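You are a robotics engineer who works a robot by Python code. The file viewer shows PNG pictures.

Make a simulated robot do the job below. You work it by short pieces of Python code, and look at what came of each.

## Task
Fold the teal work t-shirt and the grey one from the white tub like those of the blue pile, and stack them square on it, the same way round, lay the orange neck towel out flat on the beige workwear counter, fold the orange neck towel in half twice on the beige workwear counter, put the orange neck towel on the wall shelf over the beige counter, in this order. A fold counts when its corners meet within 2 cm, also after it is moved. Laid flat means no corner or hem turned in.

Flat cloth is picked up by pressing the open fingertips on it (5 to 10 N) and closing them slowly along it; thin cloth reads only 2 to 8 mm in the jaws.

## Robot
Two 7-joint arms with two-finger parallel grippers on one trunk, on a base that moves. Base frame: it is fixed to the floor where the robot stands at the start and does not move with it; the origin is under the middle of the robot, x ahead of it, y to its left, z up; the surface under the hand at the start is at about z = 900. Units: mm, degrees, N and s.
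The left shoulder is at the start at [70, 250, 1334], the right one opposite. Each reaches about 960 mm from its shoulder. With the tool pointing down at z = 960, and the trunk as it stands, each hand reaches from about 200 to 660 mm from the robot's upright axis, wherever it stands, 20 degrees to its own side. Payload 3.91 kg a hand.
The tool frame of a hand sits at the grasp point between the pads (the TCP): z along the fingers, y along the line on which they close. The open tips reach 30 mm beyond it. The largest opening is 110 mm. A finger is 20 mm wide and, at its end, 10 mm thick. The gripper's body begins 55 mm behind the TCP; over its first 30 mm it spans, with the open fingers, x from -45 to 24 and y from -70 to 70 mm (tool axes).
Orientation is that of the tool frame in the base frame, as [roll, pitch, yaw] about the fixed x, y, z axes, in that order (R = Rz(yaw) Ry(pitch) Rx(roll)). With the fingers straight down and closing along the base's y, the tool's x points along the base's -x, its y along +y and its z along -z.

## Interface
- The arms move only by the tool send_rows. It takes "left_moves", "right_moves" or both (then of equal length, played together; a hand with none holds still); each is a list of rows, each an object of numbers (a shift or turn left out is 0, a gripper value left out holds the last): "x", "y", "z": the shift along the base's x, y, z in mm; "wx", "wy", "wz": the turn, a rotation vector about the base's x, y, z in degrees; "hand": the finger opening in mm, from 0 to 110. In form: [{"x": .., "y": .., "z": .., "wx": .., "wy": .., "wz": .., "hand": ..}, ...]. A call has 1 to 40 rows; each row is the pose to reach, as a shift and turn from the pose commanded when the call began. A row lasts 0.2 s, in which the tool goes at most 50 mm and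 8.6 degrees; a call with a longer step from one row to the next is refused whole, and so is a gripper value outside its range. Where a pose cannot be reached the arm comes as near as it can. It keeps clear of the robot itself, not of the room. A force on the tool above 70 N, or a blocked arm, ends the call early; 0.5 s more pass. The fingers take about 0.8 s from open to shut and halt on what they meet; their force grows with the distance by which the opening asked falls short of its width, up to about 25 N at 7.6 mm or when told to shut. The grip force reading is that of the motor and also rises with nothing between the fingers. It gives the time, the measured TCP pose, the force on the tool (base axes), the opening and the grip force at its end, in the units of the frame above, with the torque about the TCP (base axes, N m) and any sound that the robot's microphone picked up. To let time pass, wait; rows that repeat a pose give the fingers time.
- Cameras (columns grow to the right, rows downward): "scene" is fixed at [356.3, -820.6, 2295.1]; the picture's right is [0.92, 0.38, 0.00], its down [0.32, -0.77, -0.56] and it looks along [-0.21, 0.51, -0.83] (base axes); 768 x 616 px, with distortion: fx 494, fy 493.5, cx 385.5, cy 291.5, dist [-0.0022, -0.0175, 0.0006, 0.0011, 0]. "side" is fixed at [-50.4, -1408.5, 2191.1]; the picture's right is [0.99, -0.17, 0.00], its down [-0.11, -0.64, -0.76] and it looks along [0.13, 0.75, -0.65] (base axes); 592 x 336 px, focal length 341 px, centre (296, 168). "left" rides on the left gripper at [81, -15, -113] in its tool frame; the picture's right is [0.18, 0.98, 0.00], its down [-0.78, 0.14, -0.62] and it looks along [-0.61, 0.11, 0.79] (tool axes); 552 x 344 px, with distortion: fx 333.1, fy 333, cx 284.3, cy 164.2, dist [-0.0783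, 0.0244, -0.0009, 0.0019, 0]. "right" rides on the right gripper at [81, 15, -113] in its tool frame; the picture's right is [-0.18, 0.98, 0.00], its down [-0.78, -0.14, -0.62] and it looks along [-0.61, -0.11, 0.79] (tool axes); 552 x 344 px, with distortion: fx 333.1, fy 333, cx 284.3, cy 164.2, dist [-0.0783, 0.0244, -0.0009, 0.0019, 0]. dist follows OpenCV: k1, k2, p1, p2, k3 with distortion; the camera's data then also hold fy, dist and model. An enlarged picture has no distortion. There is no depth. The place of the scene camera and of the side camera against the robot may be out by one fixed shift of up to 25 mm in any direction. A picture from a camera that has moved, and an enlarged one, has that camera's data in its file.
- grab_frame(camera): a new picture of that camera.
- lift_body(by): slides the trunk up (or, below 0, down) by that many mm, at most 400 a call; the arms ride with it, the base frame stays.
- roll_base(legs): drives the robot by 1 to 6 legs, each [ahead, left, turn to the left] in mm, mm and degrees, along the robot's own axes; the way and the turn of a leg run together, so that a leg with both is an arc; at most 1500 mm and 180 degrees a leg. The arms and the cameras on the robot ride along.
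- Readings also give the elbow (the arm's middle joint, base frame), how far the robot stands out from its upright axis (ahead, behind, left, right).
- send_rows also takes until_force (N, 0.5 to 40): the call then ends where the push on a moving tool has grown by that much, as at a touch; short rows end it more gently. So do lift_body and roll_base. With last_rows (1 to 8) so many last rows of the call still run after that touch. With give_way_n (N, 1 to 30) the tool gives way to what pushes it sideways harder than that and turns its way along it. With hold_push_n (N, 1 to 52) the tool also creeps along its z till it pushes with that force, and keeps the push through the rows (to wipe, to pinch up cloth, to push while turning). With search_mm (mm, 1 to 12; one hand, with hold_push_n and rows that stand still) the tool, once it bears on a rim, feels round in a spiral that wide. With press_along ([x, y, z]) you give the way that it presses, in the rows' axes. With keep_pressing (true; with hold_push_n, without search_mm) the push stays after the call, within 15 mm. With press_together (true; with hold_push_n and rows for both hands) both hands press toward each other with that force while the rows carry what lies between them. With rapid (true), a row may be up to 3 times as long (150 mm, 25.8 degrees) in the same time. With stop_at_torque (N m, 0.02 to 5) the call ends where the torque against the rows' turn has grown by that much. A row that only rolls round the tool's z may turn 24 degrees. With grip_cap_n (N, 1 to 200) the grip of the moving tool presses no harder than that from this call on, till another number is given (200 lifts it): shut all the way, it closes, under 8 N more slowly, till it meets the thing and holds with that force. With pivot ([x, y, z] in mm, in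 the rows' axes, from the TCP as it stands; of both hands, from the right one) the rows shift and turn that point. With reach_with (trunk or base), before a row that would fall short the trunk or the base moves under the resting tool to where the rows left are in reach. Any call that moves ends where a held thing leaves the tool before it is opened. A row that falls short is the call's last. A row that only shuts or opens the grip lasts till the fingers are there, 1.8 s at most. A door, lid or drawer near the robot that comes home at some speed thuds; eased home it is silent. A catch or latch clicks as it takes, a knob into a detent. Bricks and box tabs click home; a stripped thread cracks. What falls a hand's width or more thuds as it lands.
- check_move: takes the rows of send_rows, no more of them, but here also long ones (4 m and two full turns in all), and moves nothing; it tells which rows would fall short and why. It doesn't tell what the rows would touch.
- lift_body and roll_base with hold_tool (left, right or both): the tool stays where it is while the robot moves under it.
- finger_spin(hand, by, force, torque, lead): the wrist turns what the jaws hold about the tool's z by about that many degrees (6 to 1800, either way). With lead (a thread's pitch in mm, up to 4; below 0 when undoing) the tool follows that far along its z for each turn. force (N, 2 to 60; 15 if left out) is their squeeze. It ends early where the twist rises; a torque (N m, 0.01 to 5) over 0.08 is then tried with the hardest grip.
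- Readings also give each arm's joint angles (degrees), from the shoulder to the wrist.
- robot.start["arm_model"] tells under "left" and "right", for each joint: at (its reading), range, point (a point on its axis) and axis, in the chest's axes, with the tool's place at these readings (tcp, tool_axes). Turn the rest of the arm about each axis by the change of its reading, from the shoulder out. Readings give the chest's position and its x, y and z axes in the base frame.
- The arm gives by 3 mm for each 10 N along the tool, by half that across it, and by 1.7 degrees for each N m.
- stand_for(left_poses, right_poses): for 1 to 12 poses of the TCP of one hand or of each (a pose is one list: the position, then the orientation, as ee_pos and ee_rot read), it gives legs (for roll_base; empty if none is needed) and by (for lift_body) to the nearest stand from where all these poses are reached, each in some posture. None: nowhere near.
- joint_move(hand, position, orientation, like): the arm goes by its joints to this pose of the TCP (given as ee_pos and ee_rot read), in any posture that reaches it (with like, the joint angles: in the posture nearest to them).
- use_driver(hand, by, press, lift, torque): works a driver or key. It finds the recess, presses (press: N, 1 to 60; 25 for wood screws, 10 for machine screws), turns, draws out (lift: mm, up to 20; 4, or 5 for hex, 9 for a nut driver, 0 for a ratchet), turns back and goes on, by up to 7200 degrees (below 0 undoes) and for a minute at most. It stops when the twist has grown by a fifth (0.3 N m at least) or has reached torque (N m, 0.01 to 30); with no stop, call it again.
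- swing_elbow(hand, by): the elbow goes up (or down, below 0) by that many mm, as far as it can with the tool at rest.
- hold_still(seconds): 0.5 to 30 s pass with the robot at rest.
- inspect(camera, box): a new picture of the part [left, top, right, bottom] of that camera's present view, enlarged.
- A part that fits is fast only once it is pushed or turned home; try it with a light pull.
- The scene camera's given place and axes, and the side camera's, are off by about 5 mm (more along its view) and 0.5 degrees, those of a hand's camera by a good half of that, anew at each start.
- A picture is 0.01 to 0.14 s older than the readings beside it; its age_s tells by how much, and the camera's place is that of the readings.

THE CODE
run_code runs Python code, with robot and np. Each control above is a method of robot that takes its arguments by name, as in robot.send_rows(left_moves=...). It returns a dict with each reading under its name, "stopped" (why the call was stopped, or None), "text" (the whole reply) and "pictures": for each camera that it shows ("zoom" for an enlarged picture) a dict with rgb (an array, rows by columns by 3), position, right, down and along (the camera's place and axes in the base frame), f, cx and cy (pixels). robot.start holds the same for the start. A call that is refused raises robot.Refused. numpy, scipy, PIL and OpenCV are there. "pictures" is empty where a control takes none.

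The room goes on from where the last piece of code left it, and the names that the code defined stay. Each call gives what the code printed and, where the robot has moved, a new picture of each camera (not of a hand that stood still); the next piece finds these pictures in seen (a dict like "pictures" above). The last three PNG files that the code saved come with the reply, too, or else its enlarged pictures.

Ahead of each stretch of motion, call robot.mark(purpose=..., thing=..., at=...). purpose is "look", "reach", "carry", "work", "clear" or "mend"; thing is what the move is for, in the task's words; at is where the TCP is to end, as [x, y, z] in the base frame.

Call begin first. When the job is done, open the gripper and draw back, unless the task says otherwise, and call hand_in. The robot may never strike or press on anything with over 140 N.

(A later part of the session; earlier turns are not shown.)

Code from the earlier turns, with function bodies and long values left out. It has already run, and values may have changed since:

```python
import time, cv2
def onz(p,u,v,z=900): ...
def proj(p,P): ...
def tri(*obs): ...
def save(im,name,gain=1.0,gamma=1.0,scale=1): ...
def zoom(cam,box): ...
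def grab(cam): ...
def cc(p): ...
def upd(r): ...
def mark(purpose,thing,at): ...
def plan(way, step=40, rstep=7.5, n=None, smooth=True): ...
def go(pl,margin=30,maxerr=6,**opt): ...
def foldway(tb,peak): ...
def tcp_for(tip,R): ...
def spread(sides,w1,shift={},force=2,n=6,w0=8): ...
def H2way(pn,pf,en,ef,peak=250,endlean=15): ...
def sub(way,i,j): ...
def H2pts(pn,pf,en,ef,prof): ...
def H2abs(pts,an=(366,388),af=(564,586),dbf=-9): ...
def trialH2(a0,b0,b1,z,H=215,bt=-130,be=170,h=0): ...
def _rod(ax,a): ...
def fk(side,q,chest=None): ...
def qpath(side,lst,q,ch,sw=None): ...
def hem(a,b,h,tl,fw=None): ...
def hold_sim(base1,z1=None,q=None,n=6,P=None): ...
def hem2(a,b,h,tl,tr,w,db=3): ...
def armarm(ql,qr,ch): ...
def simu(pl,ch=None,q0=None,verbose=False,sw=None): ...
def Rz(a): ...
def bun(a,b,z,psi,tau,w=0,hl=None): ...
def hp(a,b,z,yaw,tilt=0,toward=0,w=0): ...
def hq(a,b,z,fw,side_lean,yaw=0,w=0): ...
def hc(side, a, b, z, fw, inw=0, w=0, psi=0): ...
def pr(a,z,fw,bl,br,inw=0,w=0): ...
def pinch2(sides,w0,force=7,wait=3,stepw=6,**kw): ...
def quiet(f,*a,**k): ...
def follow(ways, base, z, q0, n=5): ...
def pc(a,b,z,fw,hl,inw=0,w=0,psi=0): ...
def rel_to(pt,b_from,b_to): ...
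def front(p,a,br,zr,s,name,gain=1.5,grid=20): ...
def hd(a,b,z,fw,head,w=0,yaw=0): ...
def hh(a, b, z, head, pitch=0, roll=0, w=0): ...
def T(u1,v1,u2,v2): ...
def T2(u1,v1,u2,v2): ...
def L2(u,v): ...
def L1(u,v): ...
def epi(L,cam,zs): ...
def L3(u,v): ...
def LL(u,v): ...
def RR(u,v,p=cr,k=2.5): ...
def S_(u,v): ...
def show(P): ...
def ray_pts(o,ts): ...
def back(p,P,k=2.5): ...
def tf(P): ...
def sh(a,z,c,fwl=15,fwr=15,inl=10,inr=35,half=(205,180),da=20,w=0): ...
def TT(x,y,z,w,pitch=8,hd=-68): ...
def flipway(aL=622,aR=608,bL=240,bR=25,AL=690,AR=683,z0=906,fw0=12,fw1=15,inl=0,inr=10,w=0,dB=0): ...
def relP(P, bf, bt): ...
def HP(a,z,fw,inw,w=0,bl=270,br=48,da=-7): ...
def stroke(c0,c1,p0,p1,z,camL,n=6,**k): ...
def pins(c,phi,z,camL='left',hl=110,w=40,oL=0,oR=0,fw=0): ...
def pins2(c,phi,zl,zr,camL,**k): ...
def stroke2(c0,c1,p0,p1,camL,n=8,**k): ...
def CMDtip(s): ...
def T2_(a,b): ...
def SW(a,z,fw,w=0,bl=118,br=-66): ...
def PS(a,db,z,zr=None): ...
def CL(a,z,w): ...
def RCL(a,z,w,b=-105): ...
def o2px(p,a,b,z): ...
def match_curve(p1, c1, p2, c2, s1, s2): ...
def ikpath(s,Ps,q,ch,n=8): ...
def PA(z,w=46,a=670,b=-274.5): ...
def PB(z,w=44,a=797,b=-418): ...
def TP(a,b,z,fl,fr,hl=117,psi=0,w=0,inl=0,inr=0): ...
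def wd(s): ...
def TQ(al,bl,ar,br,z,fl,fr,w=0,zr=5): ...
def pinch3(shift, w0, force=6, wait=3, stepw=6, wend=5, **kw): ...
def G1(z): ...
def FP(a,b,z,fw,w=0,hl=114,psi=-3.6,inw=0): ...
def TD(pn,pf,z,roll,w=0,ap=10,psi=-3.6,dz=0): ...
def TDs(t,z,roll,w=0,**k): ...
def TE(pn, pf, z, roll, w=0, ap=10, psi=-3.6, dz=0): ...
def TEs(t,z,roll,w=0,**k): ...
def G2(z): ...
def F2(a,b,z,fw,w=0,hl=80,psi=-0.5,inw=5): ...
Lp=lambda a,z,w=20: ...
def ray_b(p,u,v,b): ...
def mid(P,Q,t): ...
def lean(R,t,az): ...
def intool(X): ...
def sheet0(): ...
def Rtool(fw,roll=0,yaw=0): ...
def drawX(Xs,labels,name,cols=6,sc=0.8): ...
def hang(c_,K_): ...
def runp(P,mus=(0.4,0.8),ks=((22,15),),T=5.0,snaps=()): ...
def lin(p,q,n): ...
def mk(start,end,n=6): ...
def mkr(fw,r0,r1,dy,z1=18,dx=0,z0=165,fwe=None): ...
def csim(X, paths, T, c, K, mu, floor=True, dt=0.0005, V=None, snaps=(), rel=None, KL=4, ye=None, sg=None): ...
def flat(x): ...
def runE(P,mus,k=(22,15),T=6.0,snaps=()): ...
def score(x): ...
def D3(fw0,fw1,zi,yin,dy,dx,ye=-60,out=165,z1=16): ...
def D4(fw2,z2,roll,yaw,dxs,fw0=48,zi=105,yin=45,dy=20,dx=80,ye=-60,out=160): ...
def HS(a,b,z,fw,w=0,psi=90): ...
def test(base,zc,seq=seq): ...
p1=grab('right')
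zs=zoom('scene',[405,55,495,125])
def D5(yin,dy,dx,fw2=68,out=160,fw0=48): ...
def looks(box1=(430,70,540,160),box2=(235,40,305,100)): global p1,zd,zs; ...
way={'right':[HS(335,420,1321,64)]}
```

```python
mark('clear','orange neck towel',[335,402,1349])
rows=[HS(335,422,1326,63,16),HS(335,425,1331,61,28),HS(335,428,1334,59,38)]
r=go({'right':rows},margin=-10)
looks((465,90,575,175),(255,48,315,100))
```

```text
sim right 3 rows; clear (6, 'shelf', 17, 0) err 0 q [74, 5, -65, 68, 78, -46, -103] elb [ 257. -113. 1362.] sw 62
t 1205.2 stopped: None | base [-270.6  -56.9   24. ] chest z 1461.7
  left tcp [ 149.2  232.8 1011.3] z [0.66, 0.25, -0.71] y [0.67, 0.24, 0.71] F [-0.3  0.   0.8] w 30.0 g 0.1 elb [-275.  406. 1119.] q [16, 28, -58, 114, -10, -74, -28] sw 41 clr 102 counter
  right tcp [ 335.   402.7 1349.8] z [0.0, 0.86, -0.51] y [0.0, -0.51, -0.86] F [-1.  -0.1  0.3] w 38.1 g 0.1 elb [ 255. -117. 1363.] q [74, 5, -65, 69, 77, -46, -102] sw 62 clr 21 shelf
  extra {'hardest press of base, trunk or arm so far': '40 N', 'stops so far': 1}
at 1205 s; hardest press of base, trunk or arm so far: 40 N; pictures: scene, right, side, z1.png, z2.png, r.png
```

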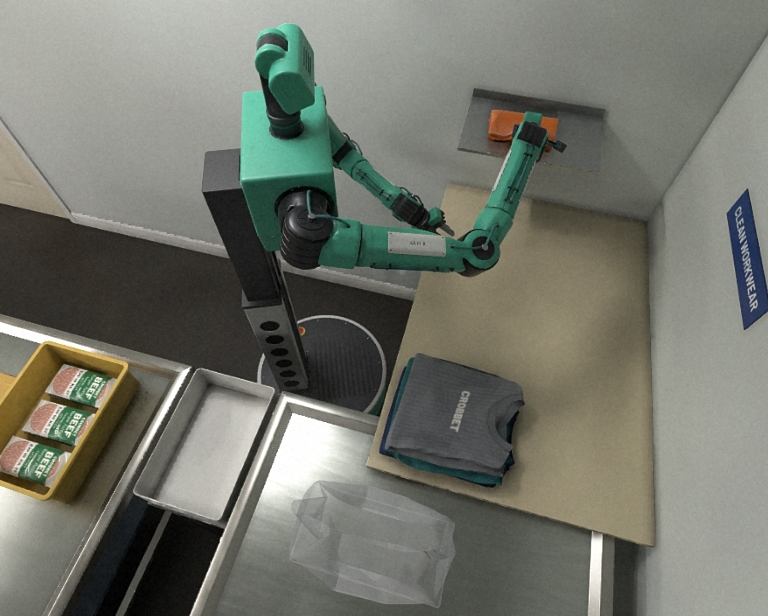

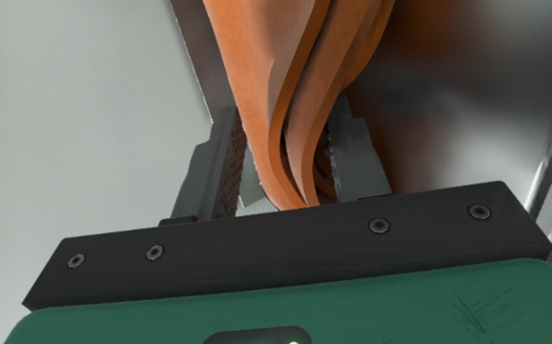

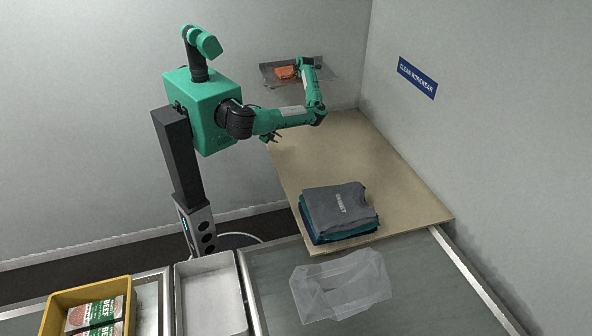

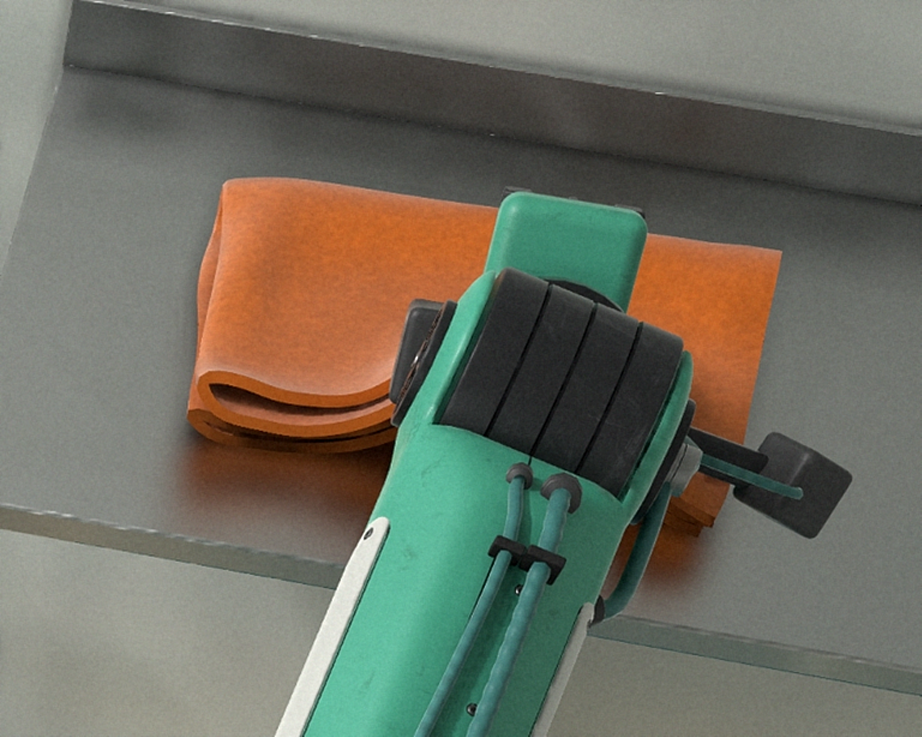

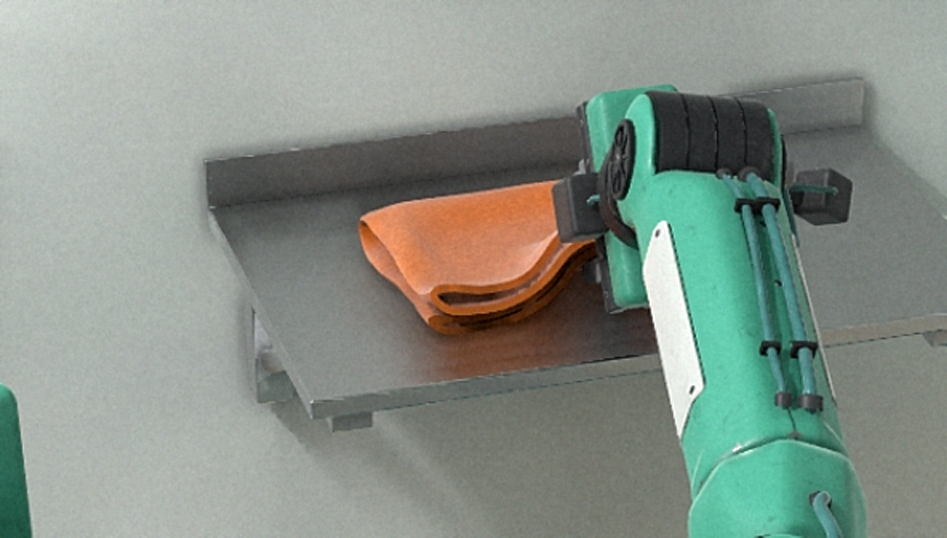

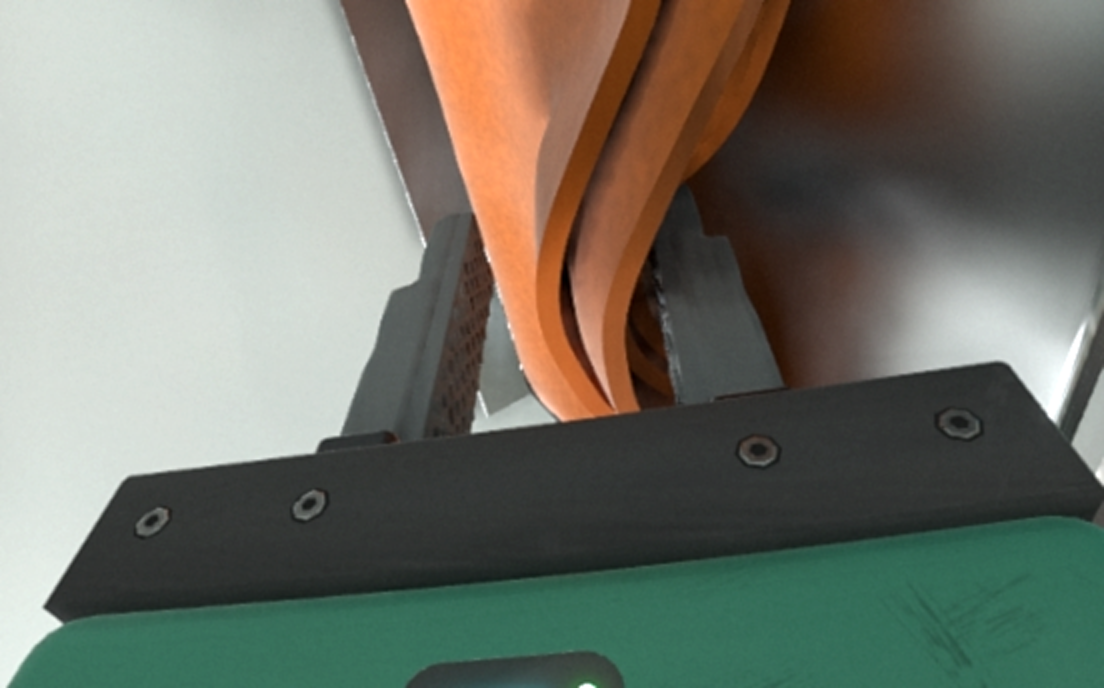

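```python
mark('clear','orange neck towel',[335,374,1349])
rows=[HS(335,b,1333,f,38) for b,f in ((421,58),(412,57),(402,56))]
r=go({'right':rows},margin=-10)
looks((465,90,575,175),(255,48,315,100))
```

```text
sim right 3 rows; clear (21, 'shelf', 17, 0) err 0 q [75, 8, -66, 72, 77, -50, -101] elb [ 265. -133. 1366.] sw 64
t 1206.2 stopped: None | base [-270.6  -56.9   24. ] chest z 1461.0
  left tcp [ 149.6  232.5 1011.9] z [0.66, 0.25, -0.71] y [0.67, 0.24, 0.71] F [-0.4 -0.   0.9] w 30.0 g 0.2 elb [-275.  406. 1118.] q [16, 28, -58, 114, -10, -74, -28] sw 41 clr 102 counter
  right tcp [ 335.2  375.9 1349.4] z [-0.0, 0.83, -0.56] y [-0.0, -0.56, -0.83] F [-1.5 -0.1  0. ] w 38.1 g 0.0 elb [ 266. -138. 1370.] q [76, 9, -67, 73, 78, -49, -99] sw 65 clr 35 shelf
  extra {'hardest press of base, trunk or arm so far': '40 N', 'stops so far': 1}
at 1206 s; hardest press of base, trunk or arm so far: 40 N; pictures: scene, right, side, z1.png, z2.png, r.png
```

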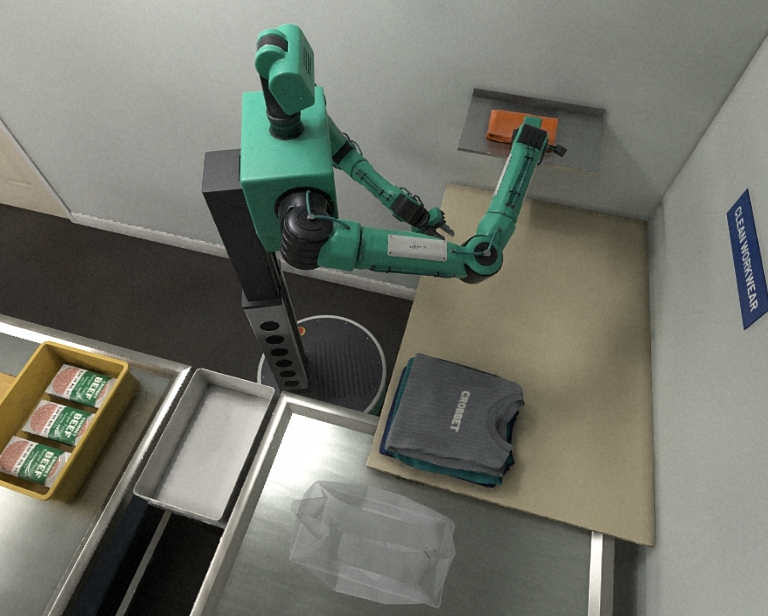

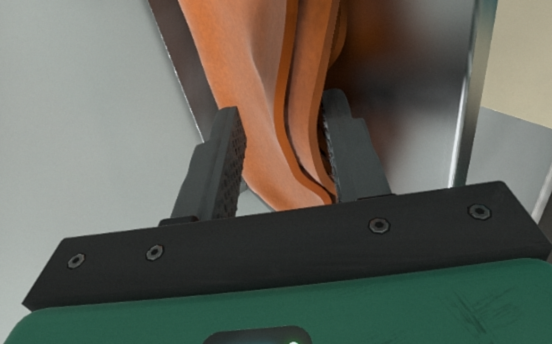

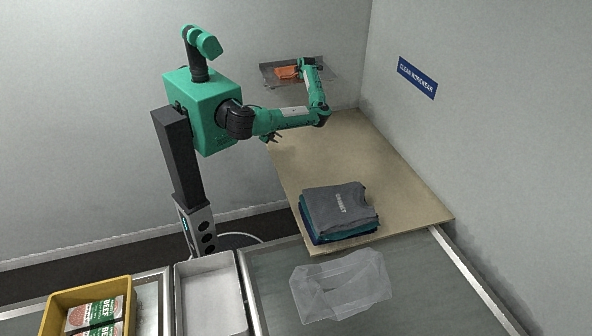

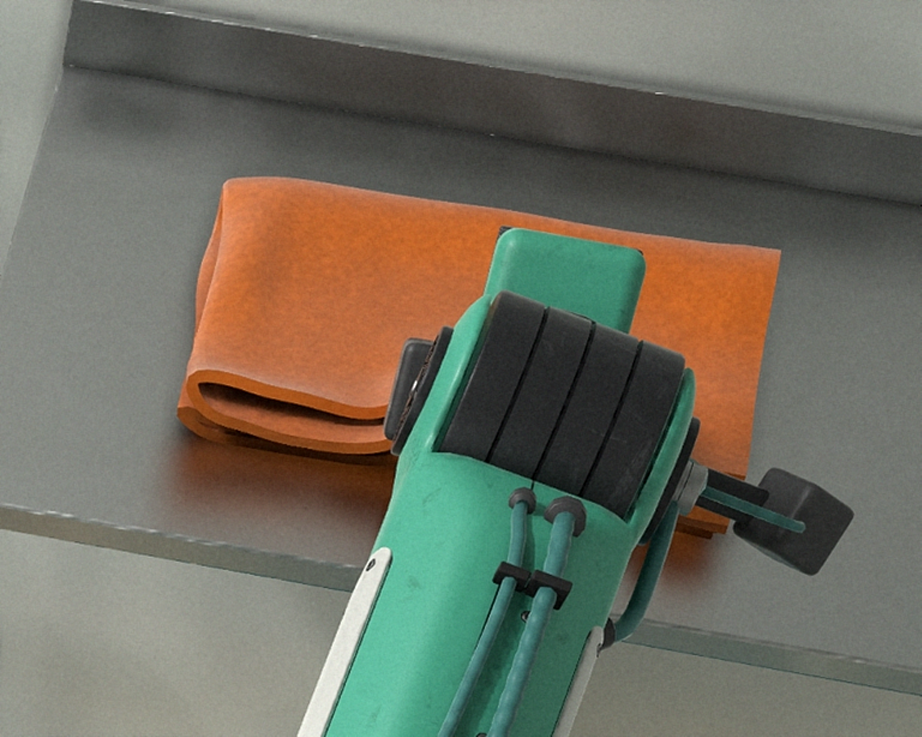

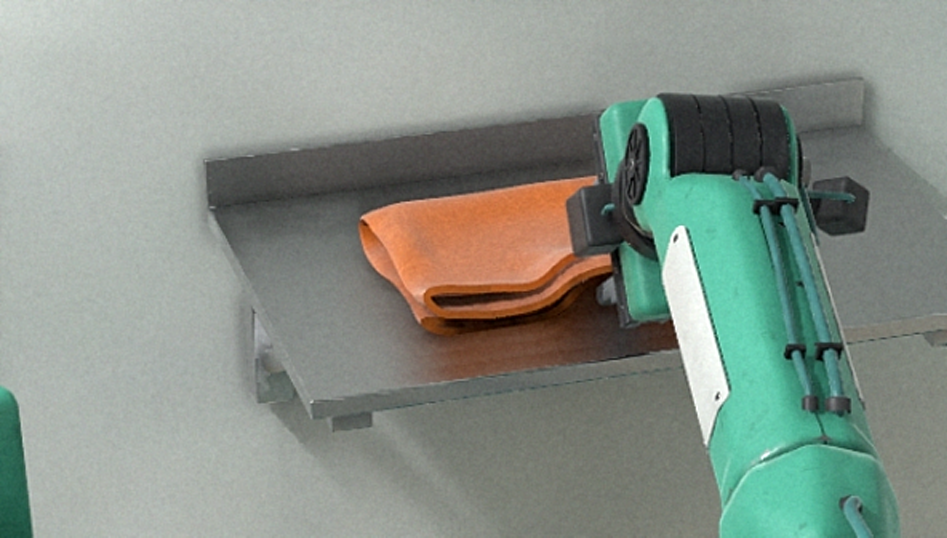

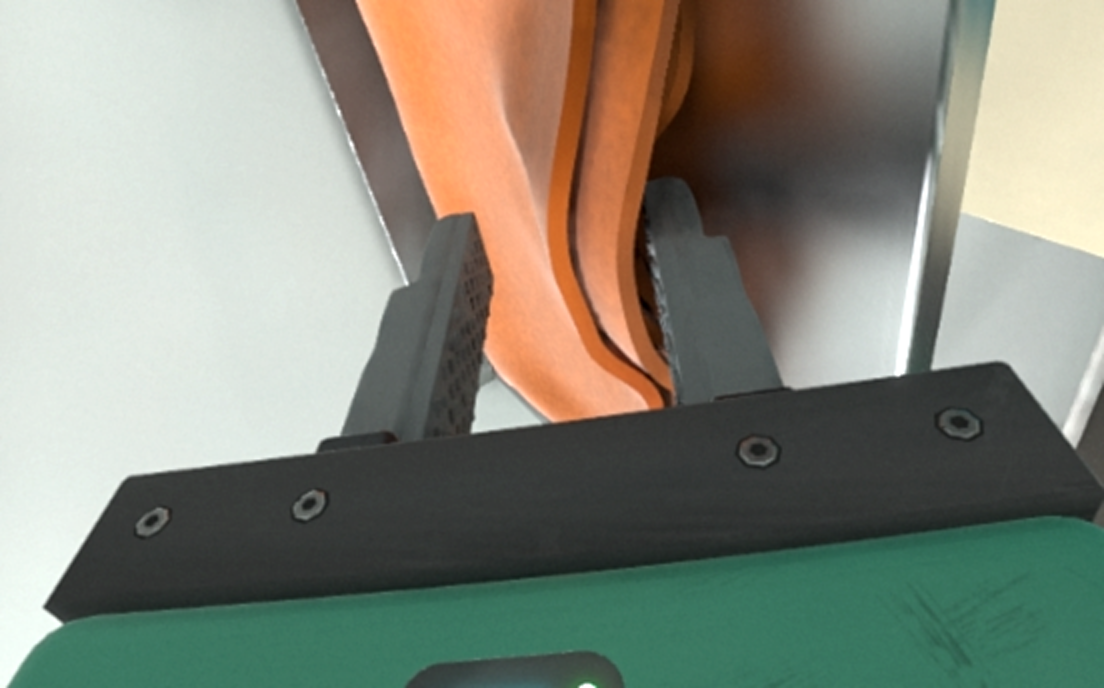

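```python
mark('clear','orange neck towel',[310,215,1355])
rows=[HS(335,b,z,f,38) for b,z,f in ((391,1333,56),(379,1333,56),(364,1334,56),(342,1338,56))]+[HS(332,310,1342,58,38),HS(322,272,1344,60,38),HS(310,240,1342,62,38)]
r=go({'right':rows},margin=10)
looks((470,95,580,165),(262,52,322,92))
```

```text
sim right 7 rows; clear (38, 'shelf', 17, 0) err 0 q [67, 32, -62, 103, 78, -46, -94] elb [ 272. -306. 1336.] sw 66
t 1208.3 stopped: None | base [-270.6  -56.9   24. ] chest z 1462.3
  left tcp [ 150.   232.4 1011.5] z [0.66, 0.25, -0.71] y [0.67, 0.24, 0.71] F [-0.9 -0.1  1.2] w 30.0 g 0.1 elb [-275.  406. 1120.] q [16, 28, -58, 114, -10, -74, -28] sw 41 clr 101 counter
  right tcp [ 309.4  213.4 1356.6] z [-0.0, 0.88, -0.48] y [0.0, -0.48, -0.88] F [-1.3  0.2  0.2] w 38.1 g 0.1 elb [ 271. -308. 1339.] q [68, 32, -62, 103, 78, -47, -94] sw 66 clr 170 shelf
  extra {'hardest press of base, trunk or arm so far': '40 N', 'stops so far': 1}
at 1208 s; hardest press of base, trunk or arm so far: 40 N; pictures: scene, right, side, z1.png, z2.png, r.png
```

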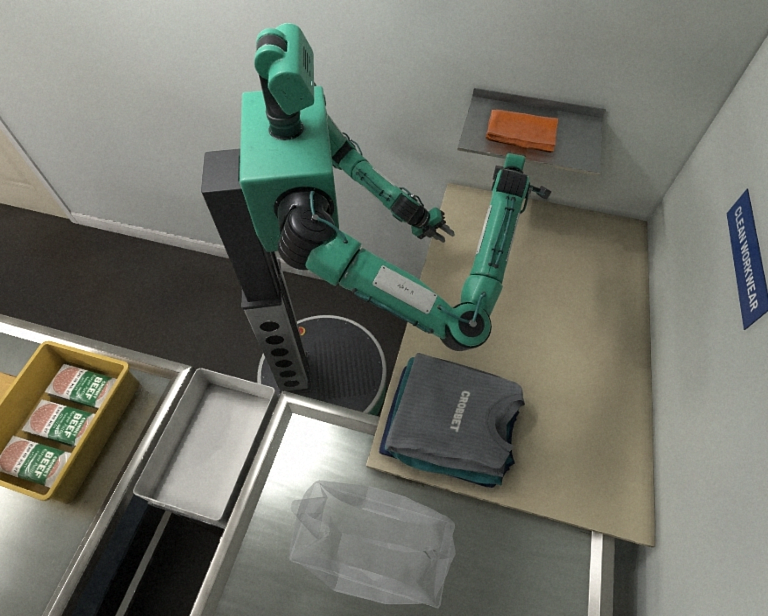

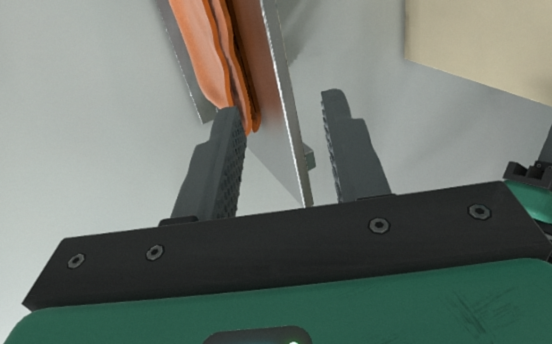

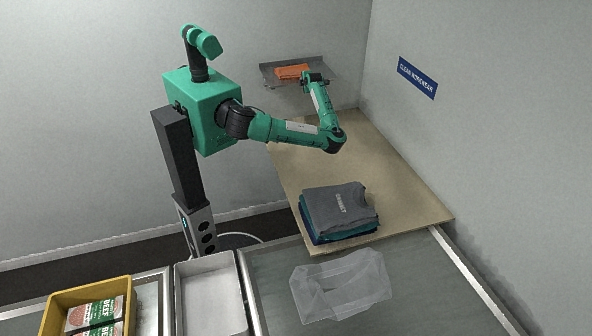

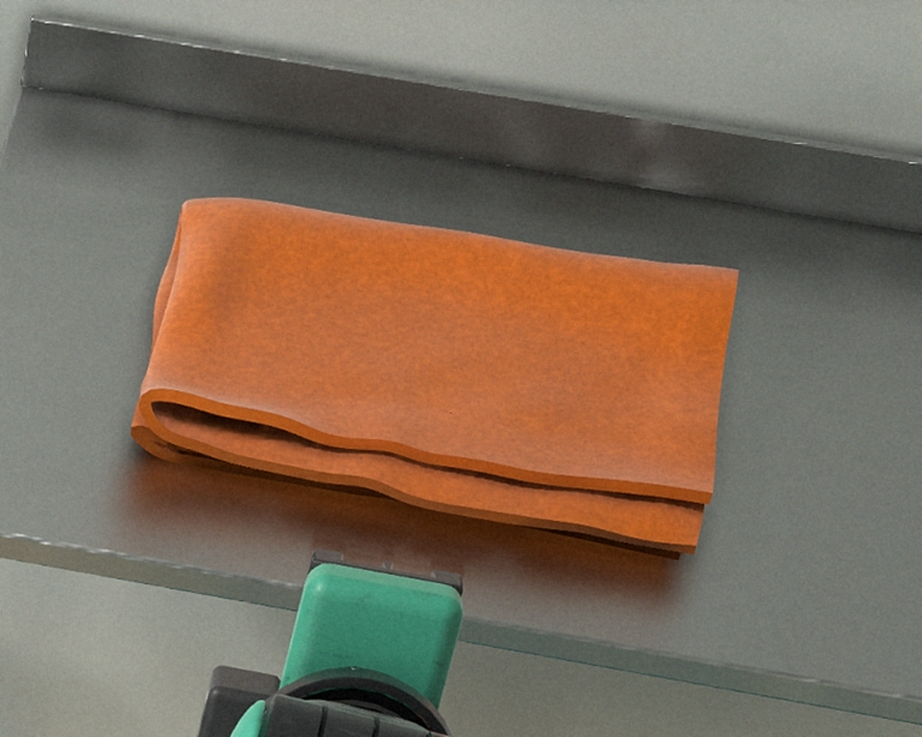

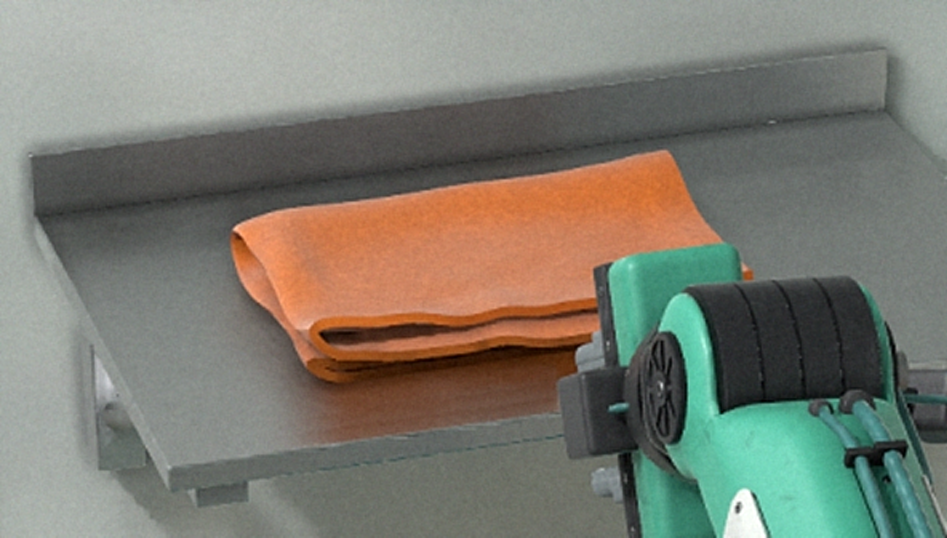

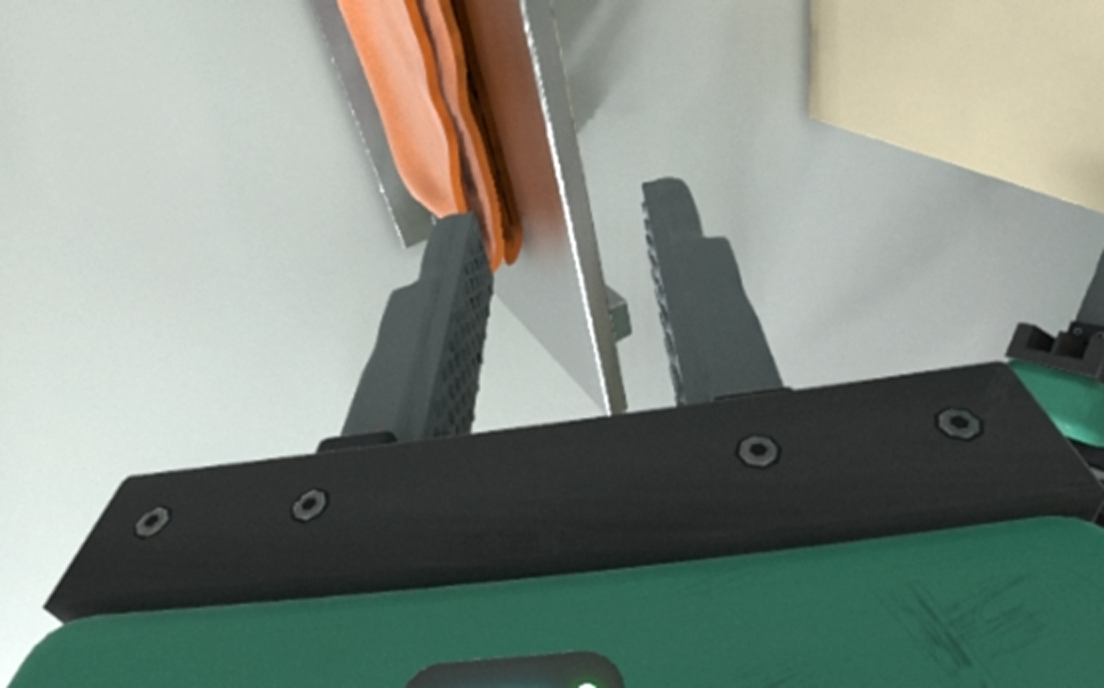

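```python
zc1=zoom('scene',[535,130,570,158]); save(zc1['rgb'],'z1.png',gain=1.4,scale=1.2)
A_=cc(zs)
for nm,(u,v),zz in (('top',(711,497),(1312,1318,1324)),('inner',(696,548),(1306,1309,1312)),('bottom',(679,556),(1298,1300,1302))):
    print(nm,[np.round(onz(A_,u/1.2,v/1.2,z_),1).tolist() for z_ in zz])
print('fold R',np.round(onz(A_,738/1.2,269/1.2,1318)),'fold L',np.round(onz(A_,185/1.2,202/1.2,1322)),'open L',np.round(onz(A_,135/1.2,432/1.2,1308)))
```

```text
top [[425.8, 407.9, 1312.0], [424.8, 400.1, 1318.0], [423.7, 392.3, 1324.0]]
inner [[424.0, 386.3, 1306.0], [423.5, 382.4, 1309.0], [423.0, 378.6, 1312.0]]
bottom [[419.8, 390.4, 1298.0], [419.5, 387.9, 1300.0], [419.1, 385.4, 1302.0]]
fold R [ 424.  534. 1318.] fold L [ 217.  512. 1322.] open L [ 219.  393. 1308.]
at 1208 s; hardest press of base, trunk or arm so far: 40 N; pictures: z1.png
```

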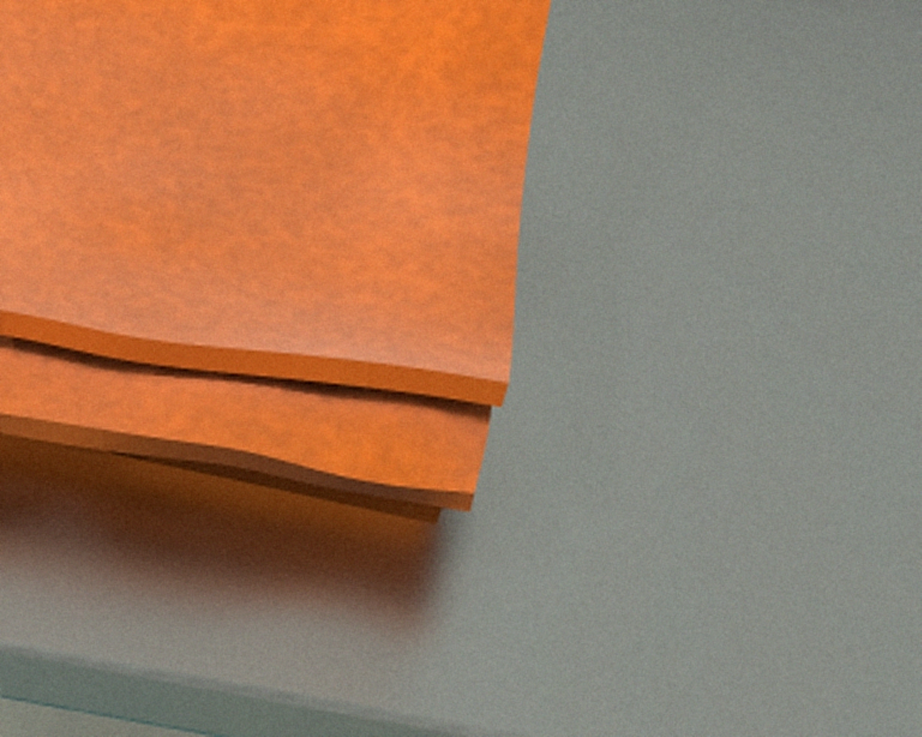

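```python
mark('look','orange neck towel',[398,272,1335])
way={'right':[HS(405,300,1327,76,38,84)]}
r=go(plan(way,step=35),margin=15)
p1=grab('right'); u_,v_=proj(cc(p1),np.array([422,390,1312.]))[:2]; print(u_,v_)
zr=zoom('right',[int(u_)-48,max(0,int(v_)-35),int(u_)+48,int(v_)+45]); save(zr['rgb'],'r.png',gain=1.2,scale=1.8)
zd=zoom('side',[290,58,320,82]); save(zd['rgb'],'z2.png',gain=1.2,scale=1.5)
```

```text
sim right 4 rows; clear (101, 'shelf', 17, 3) err 0 q [62, 24, -59, 83, 83, -30, -112] elb [ 260. -252. 1297.] sw 59
t 1210.2 stopped: None | base [-270.6  -56.9   24. ] chest z 1462.3
  left tcp [ 149.8  232.3 1011.8] z [0.66, 0.25, -0.71] y [0.67, 0.24, 0.71] F [-0.7 -0.   1. ] w 30.0 g 0.1 elb [-275.  406. 1120.] q [16, 28, -58, 114, -10, -74, -28] sw 41 clr 102 counter
  right tcp [ 402.5  272.2 1334.2] z [0.1, 0.97, -0.24] y [-0.02, -0.24, -0.97] F [-1.5 -0.3  0.4] w 38.1 g 0.0 elb [ 258. -253. 1295.] q [62, 24, -58, 84, 82, -31, -111] sw 59 clr 101 shelf
  extra {'hardest press of base, trunk or arm so far': '40 N', 'stops so far': 1}
272.96617330950016 45.751303332801726
at 1210 s; hardest press of base, trunk or arm so far: 40 N; pictures: scene, right, side, r.png, z2.png
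```

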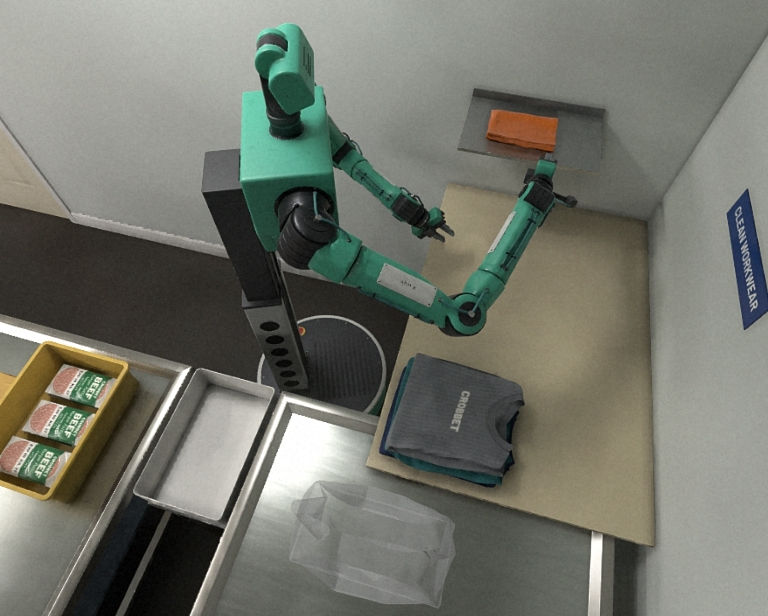

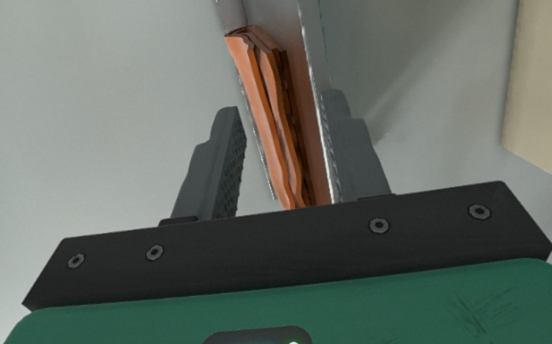

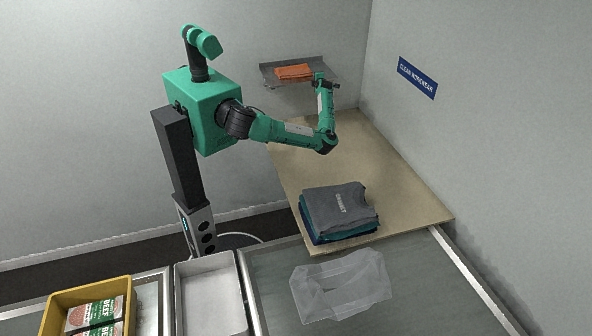

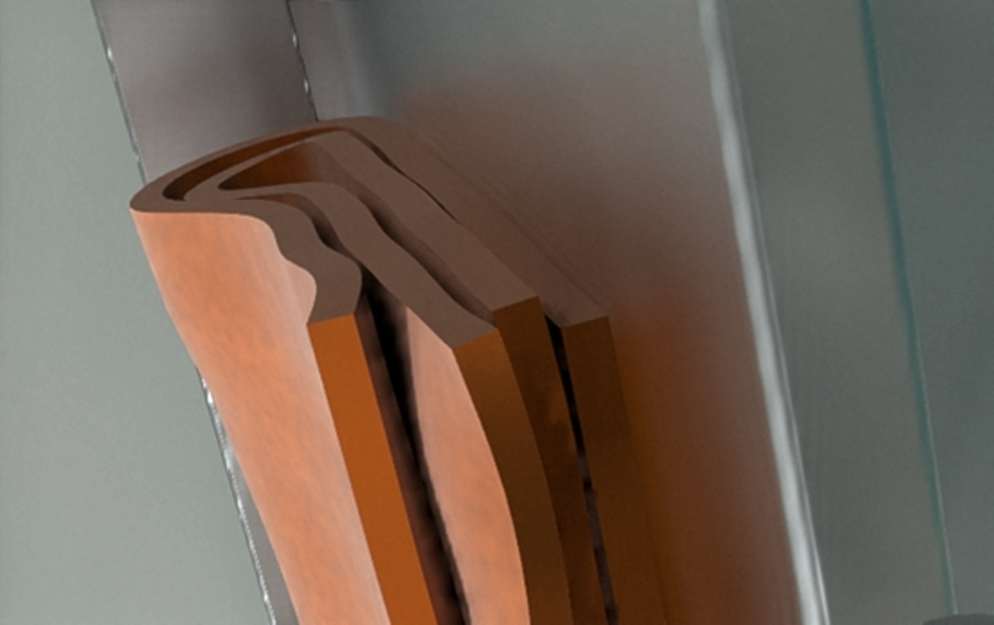

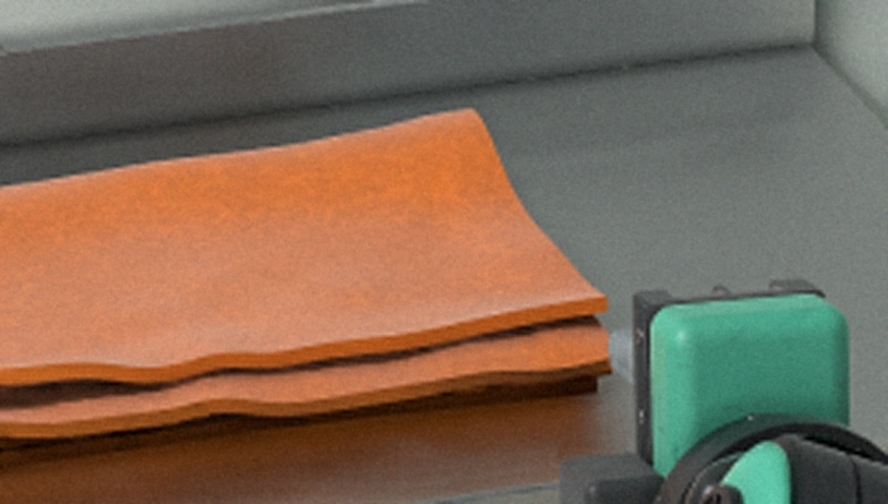

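```python
A_,B_,D_=cc(zc1),cc(zr),cc(zd)
CN={}
for nm,s_,r_,d_ in (('top',(506,393),(331,320),(606,304)),('inner',(472,502),(475,338),(611,366)),('bottom',(440,512),(585,322),(598,384))):
    X,e=tri((A_,s_[0]/1.2,s_[1]/1.2),(B_,r_[0]/1.8,r_[1]/1.8)); X2,e2=tri((D_,d_[0]/1.5,d_[1]/1.5),(B_,r_[0]/1.8,r_[1]/1.8))
    CN[nm]=X; print(nm,np.round(X,1),np.round(e,1),np.round(X2,1),np.round(e2,1))
def onray_a(p,u,v,a):
    P1=np.array(onz(p,u,v,1290.));P2=np.array(onz(p,u,v,1330.)); t=(a-P1[0])/(P2[0]-P1[0]); return P1+t*(P2-P1)
for dz in (3.5,4.5,5.5): print('second',np.round(onz(B_,516/1.8,304/1.8,CN['bottom'][2]+dz),1))
import itertools
for m_,n_ in itertools.combinations(CN,2):
    d=CN[m_]-CN[n_]; print(m_,n_,np.round(d,1),'horiz',round(np.hypot(*d[:2]),1),'3D',round(np.linalg.norm(d),1))
```

```text
top [ 423.4  385.8 1328.7] [0.3 0.3] [ 423.1  382.4 1327.4] [2.1 2.1]
inner [ 422.2  369.8 1318.3] [0.4 0.4] [ 420.9  369.4 1315.9] [3.1 3.1]
bottom [ 418.9  379.9 1307. ] [0.3 0.3] [ 419.   376.6 1306.2] [1.7 1.7]
second [ 418.7  396.3 1310.5]
second [ 420.1  389.6 1311.5]
second [ 421.6  382.8 1312.5]
top inner [ 1.3 16.  10.4] horiz 16.1 3D 19.1
top bottom [ 4.5  5.8 21.7] horiz 7.4 3D 22.9
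inner bottom [  3.3 -10.2  11.3] horiz 10.7 3D 15.5
at 1210 s; hardest press of base, trunk or arm so far: 40 N; pictures: none, as the robot has not moved
```

```python
r=upd(robot.hold_still(seconds=8))
zr2=zoom('right',[int(u_)-48,max(0,int(v_)-35),int(u_)+48,int(v_)+45]); save(zr2['rgb'],'r.png',gain=1.2,scale=1.8)
g1=cv2.cvtColor(zr['rgb'],cv2.COLOR_RGB2GRAY).astype(np.float32); g2=cv2.cvtColor(zr2['rgb'],cv2.COLOR_RGB2GRAY).astype(np.float32)
for nm,(u,v) in (('top',(331,320)),('inner',(475,338)),('bottom',(585,322))):
    x,y=int(u/1.8),int(v/1.8); print(nm,cv2.phaseCorrelate(g1[y-24:y+24,x-24:x+24],g2[y-24:y+24,x-24:x+24]))
```

```text
top ((-1.9665263656050733, -0.3226255434310161), 0.8819908387959003)
inner ((-0.6878618373329566, 0.45108276886510623), 0.8361614214049445)
bottom ((-1.833812601292422, -0.7206594881459978), 1.0204535006648965)
at 1218 s; hardest press of base, trunk or arm so far: 40 N; pictures: scene, side, r.png
```

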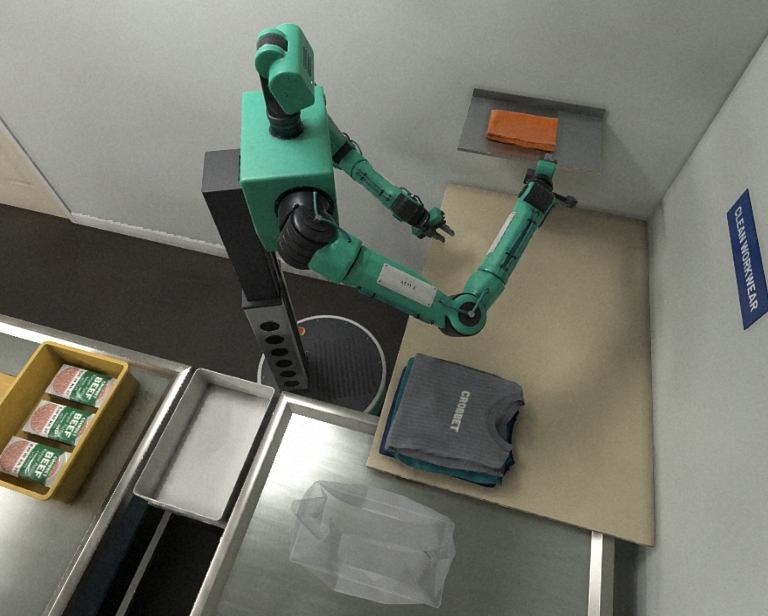

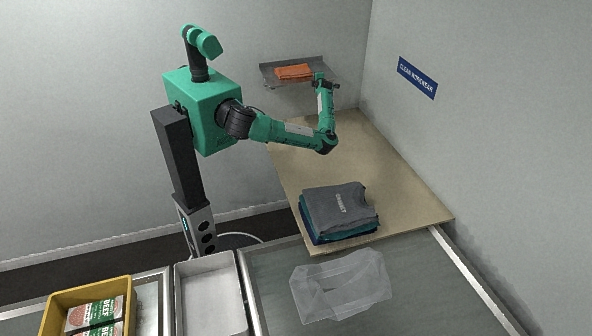

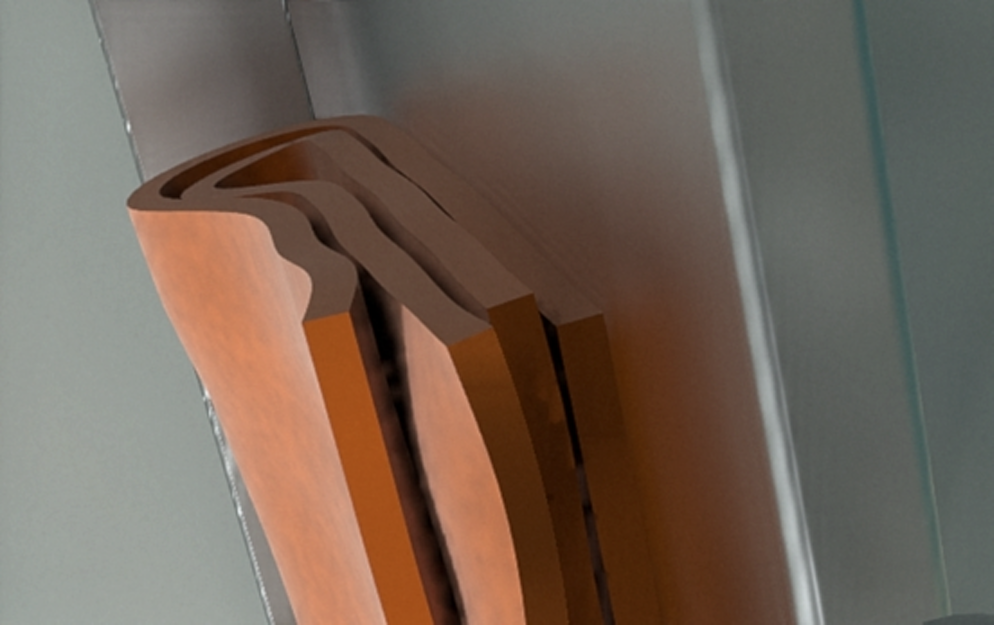

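```python
B_=cc(zr)
def ray_a(p,u,v,a):
    P1=np.array(onz(p,u,v,1290.),float);P2=np.array(onz(p,u,v,1330.),float); t=(a-P1[0])/(P2[0]-P1[0]); return P1+t*(P2-P1)
for nm,a_,pts in (('top up',423.4,[(308,324),(316,290),(307,270),(283,255),(270,228),(240,213),(135,208)]),('top low',423.4,[(355,315),(362,285),(352,260),(325,245)]),('inner up',422.2,[(454,348),(410,305),(360,262),(325,212)]),('inner low',422.2,[(497,327),(460,300),(410,255)]),('bottom low',418.9,[(608,317),(540,255),(460,180)])):
    print(nm,[np.round(ray_a(B_,u/1.8,v/1.8,a_)[1:],1).tolist() for u,v in pts])
for fw_ in (62,54):
    way={'right':[HS(414,345,1352,68,12,88),HS(416,392,1352,fw_,0,90)]}
    simu(plan(way,step=25))
```

```text
top up [[388.1, 1330.8], [401.9, 1328.3], [412.6, 1327.9], [423.4, 1329.1], [440.4, 1328.6], [454.5, 1330.6], [476.5, 1341.4]]
top low [[386.7, 1326.5], [398.8, 1324.2], [411.7, 1323.4], [422.9, 1324.7]]
inner up [[369.8, 1320.5], [390.7, 1321.0], [416.1, 1322.2], [448.7, 1321.7]]
inner low [[373.2, 1316.0], [387.3, 1316.8], [413.2, 1317.5]]
bottom low [[380.7, 1304.9], [413.9, 1304.5], [466.6, 1303.6]]
 sim right 5 rows; clear (45, 'shelf', 17, 4) err 0 q [76, 8, -61, 59, 90, -47, -119] elb [ 265. -131. 1373.] sw 60
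 sim right 5 rows; clear (56, 'shelf', 17, 4) err 0 q [80, 6, -64, 55, 89, -54, -116] elb [ 265. -115. 1401.] sw 63
at 1218 s; hardest press of base, trunk or arm so far: 40 N; pictures: none, as the robot has not moved
```

```python
mark('reach','orange neck towel',[416,369,1366])
way={'right':[HS(412,345,1350,67,14,88),HS(416,394,1349,56,0,90)]}
r=go(plan(way,step=25),margin=15)
p1=grab('right'); u_,v_=proj(cc(p1),np.array([422,388,1325.]))[:2]; print(u_,v_)
zr3=zoom('right',[int(u_)-70,max(0,int(v_)-50),int(u_)+70,int(v_)+70]); save(zr3['rgb'],'r.png',gain=1.3,scale=1.8)
save(p1['rgb'],'r0.png',gain=1.2,scale=2)
zd=zoom('side',[290,52,325,82]); save(zd['rgb'],'z2.png',gain=1.2,scale=1.5)
```

```text
sim right 5 rows; clear (49, 'shelf', 17, 4) err 0 q [79, 6, -64, 56, 89, -52, -117] elb [ 265. -117. 1392.] sw 62
t 1219.8 stopped: None | base [-270.7  -56.9   24. ] chest z 1462.3
  left tcp [ 149.5  232.2 1011.9] z [0.66, 0.25, -0.71] y [0.67, 0.24, 0.71] F [-0.4 -0.1  0.9] w 30.0 g 0.0 elb [-276.  406. 1120.] q [16, 28, -59, 114, -10, -74, -28] sw 41 clr 102 counter
  right tcp [ 415.7  369.2 1366.3] z [-0.0, 0.83, -0.56] y [0.0, -0.56, -0.83] F [-0.9 -0.1  0.4] w 0.0 g 19.2 elb [ 264. -120. 1390.] q [78, 6, -63, 57, 88, -52, -116] sw 62 clr 52 shelf
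  extra {'hardest press of base, trunk or arm so far': '40 N', 'stops so far': 1}
328.49185853233297 91.24593042562928
at 1220 s; hardest press of base, trunk or arm so far: 40 N; pictures: scene, right, side, r.png, r0.png, z2.png
```

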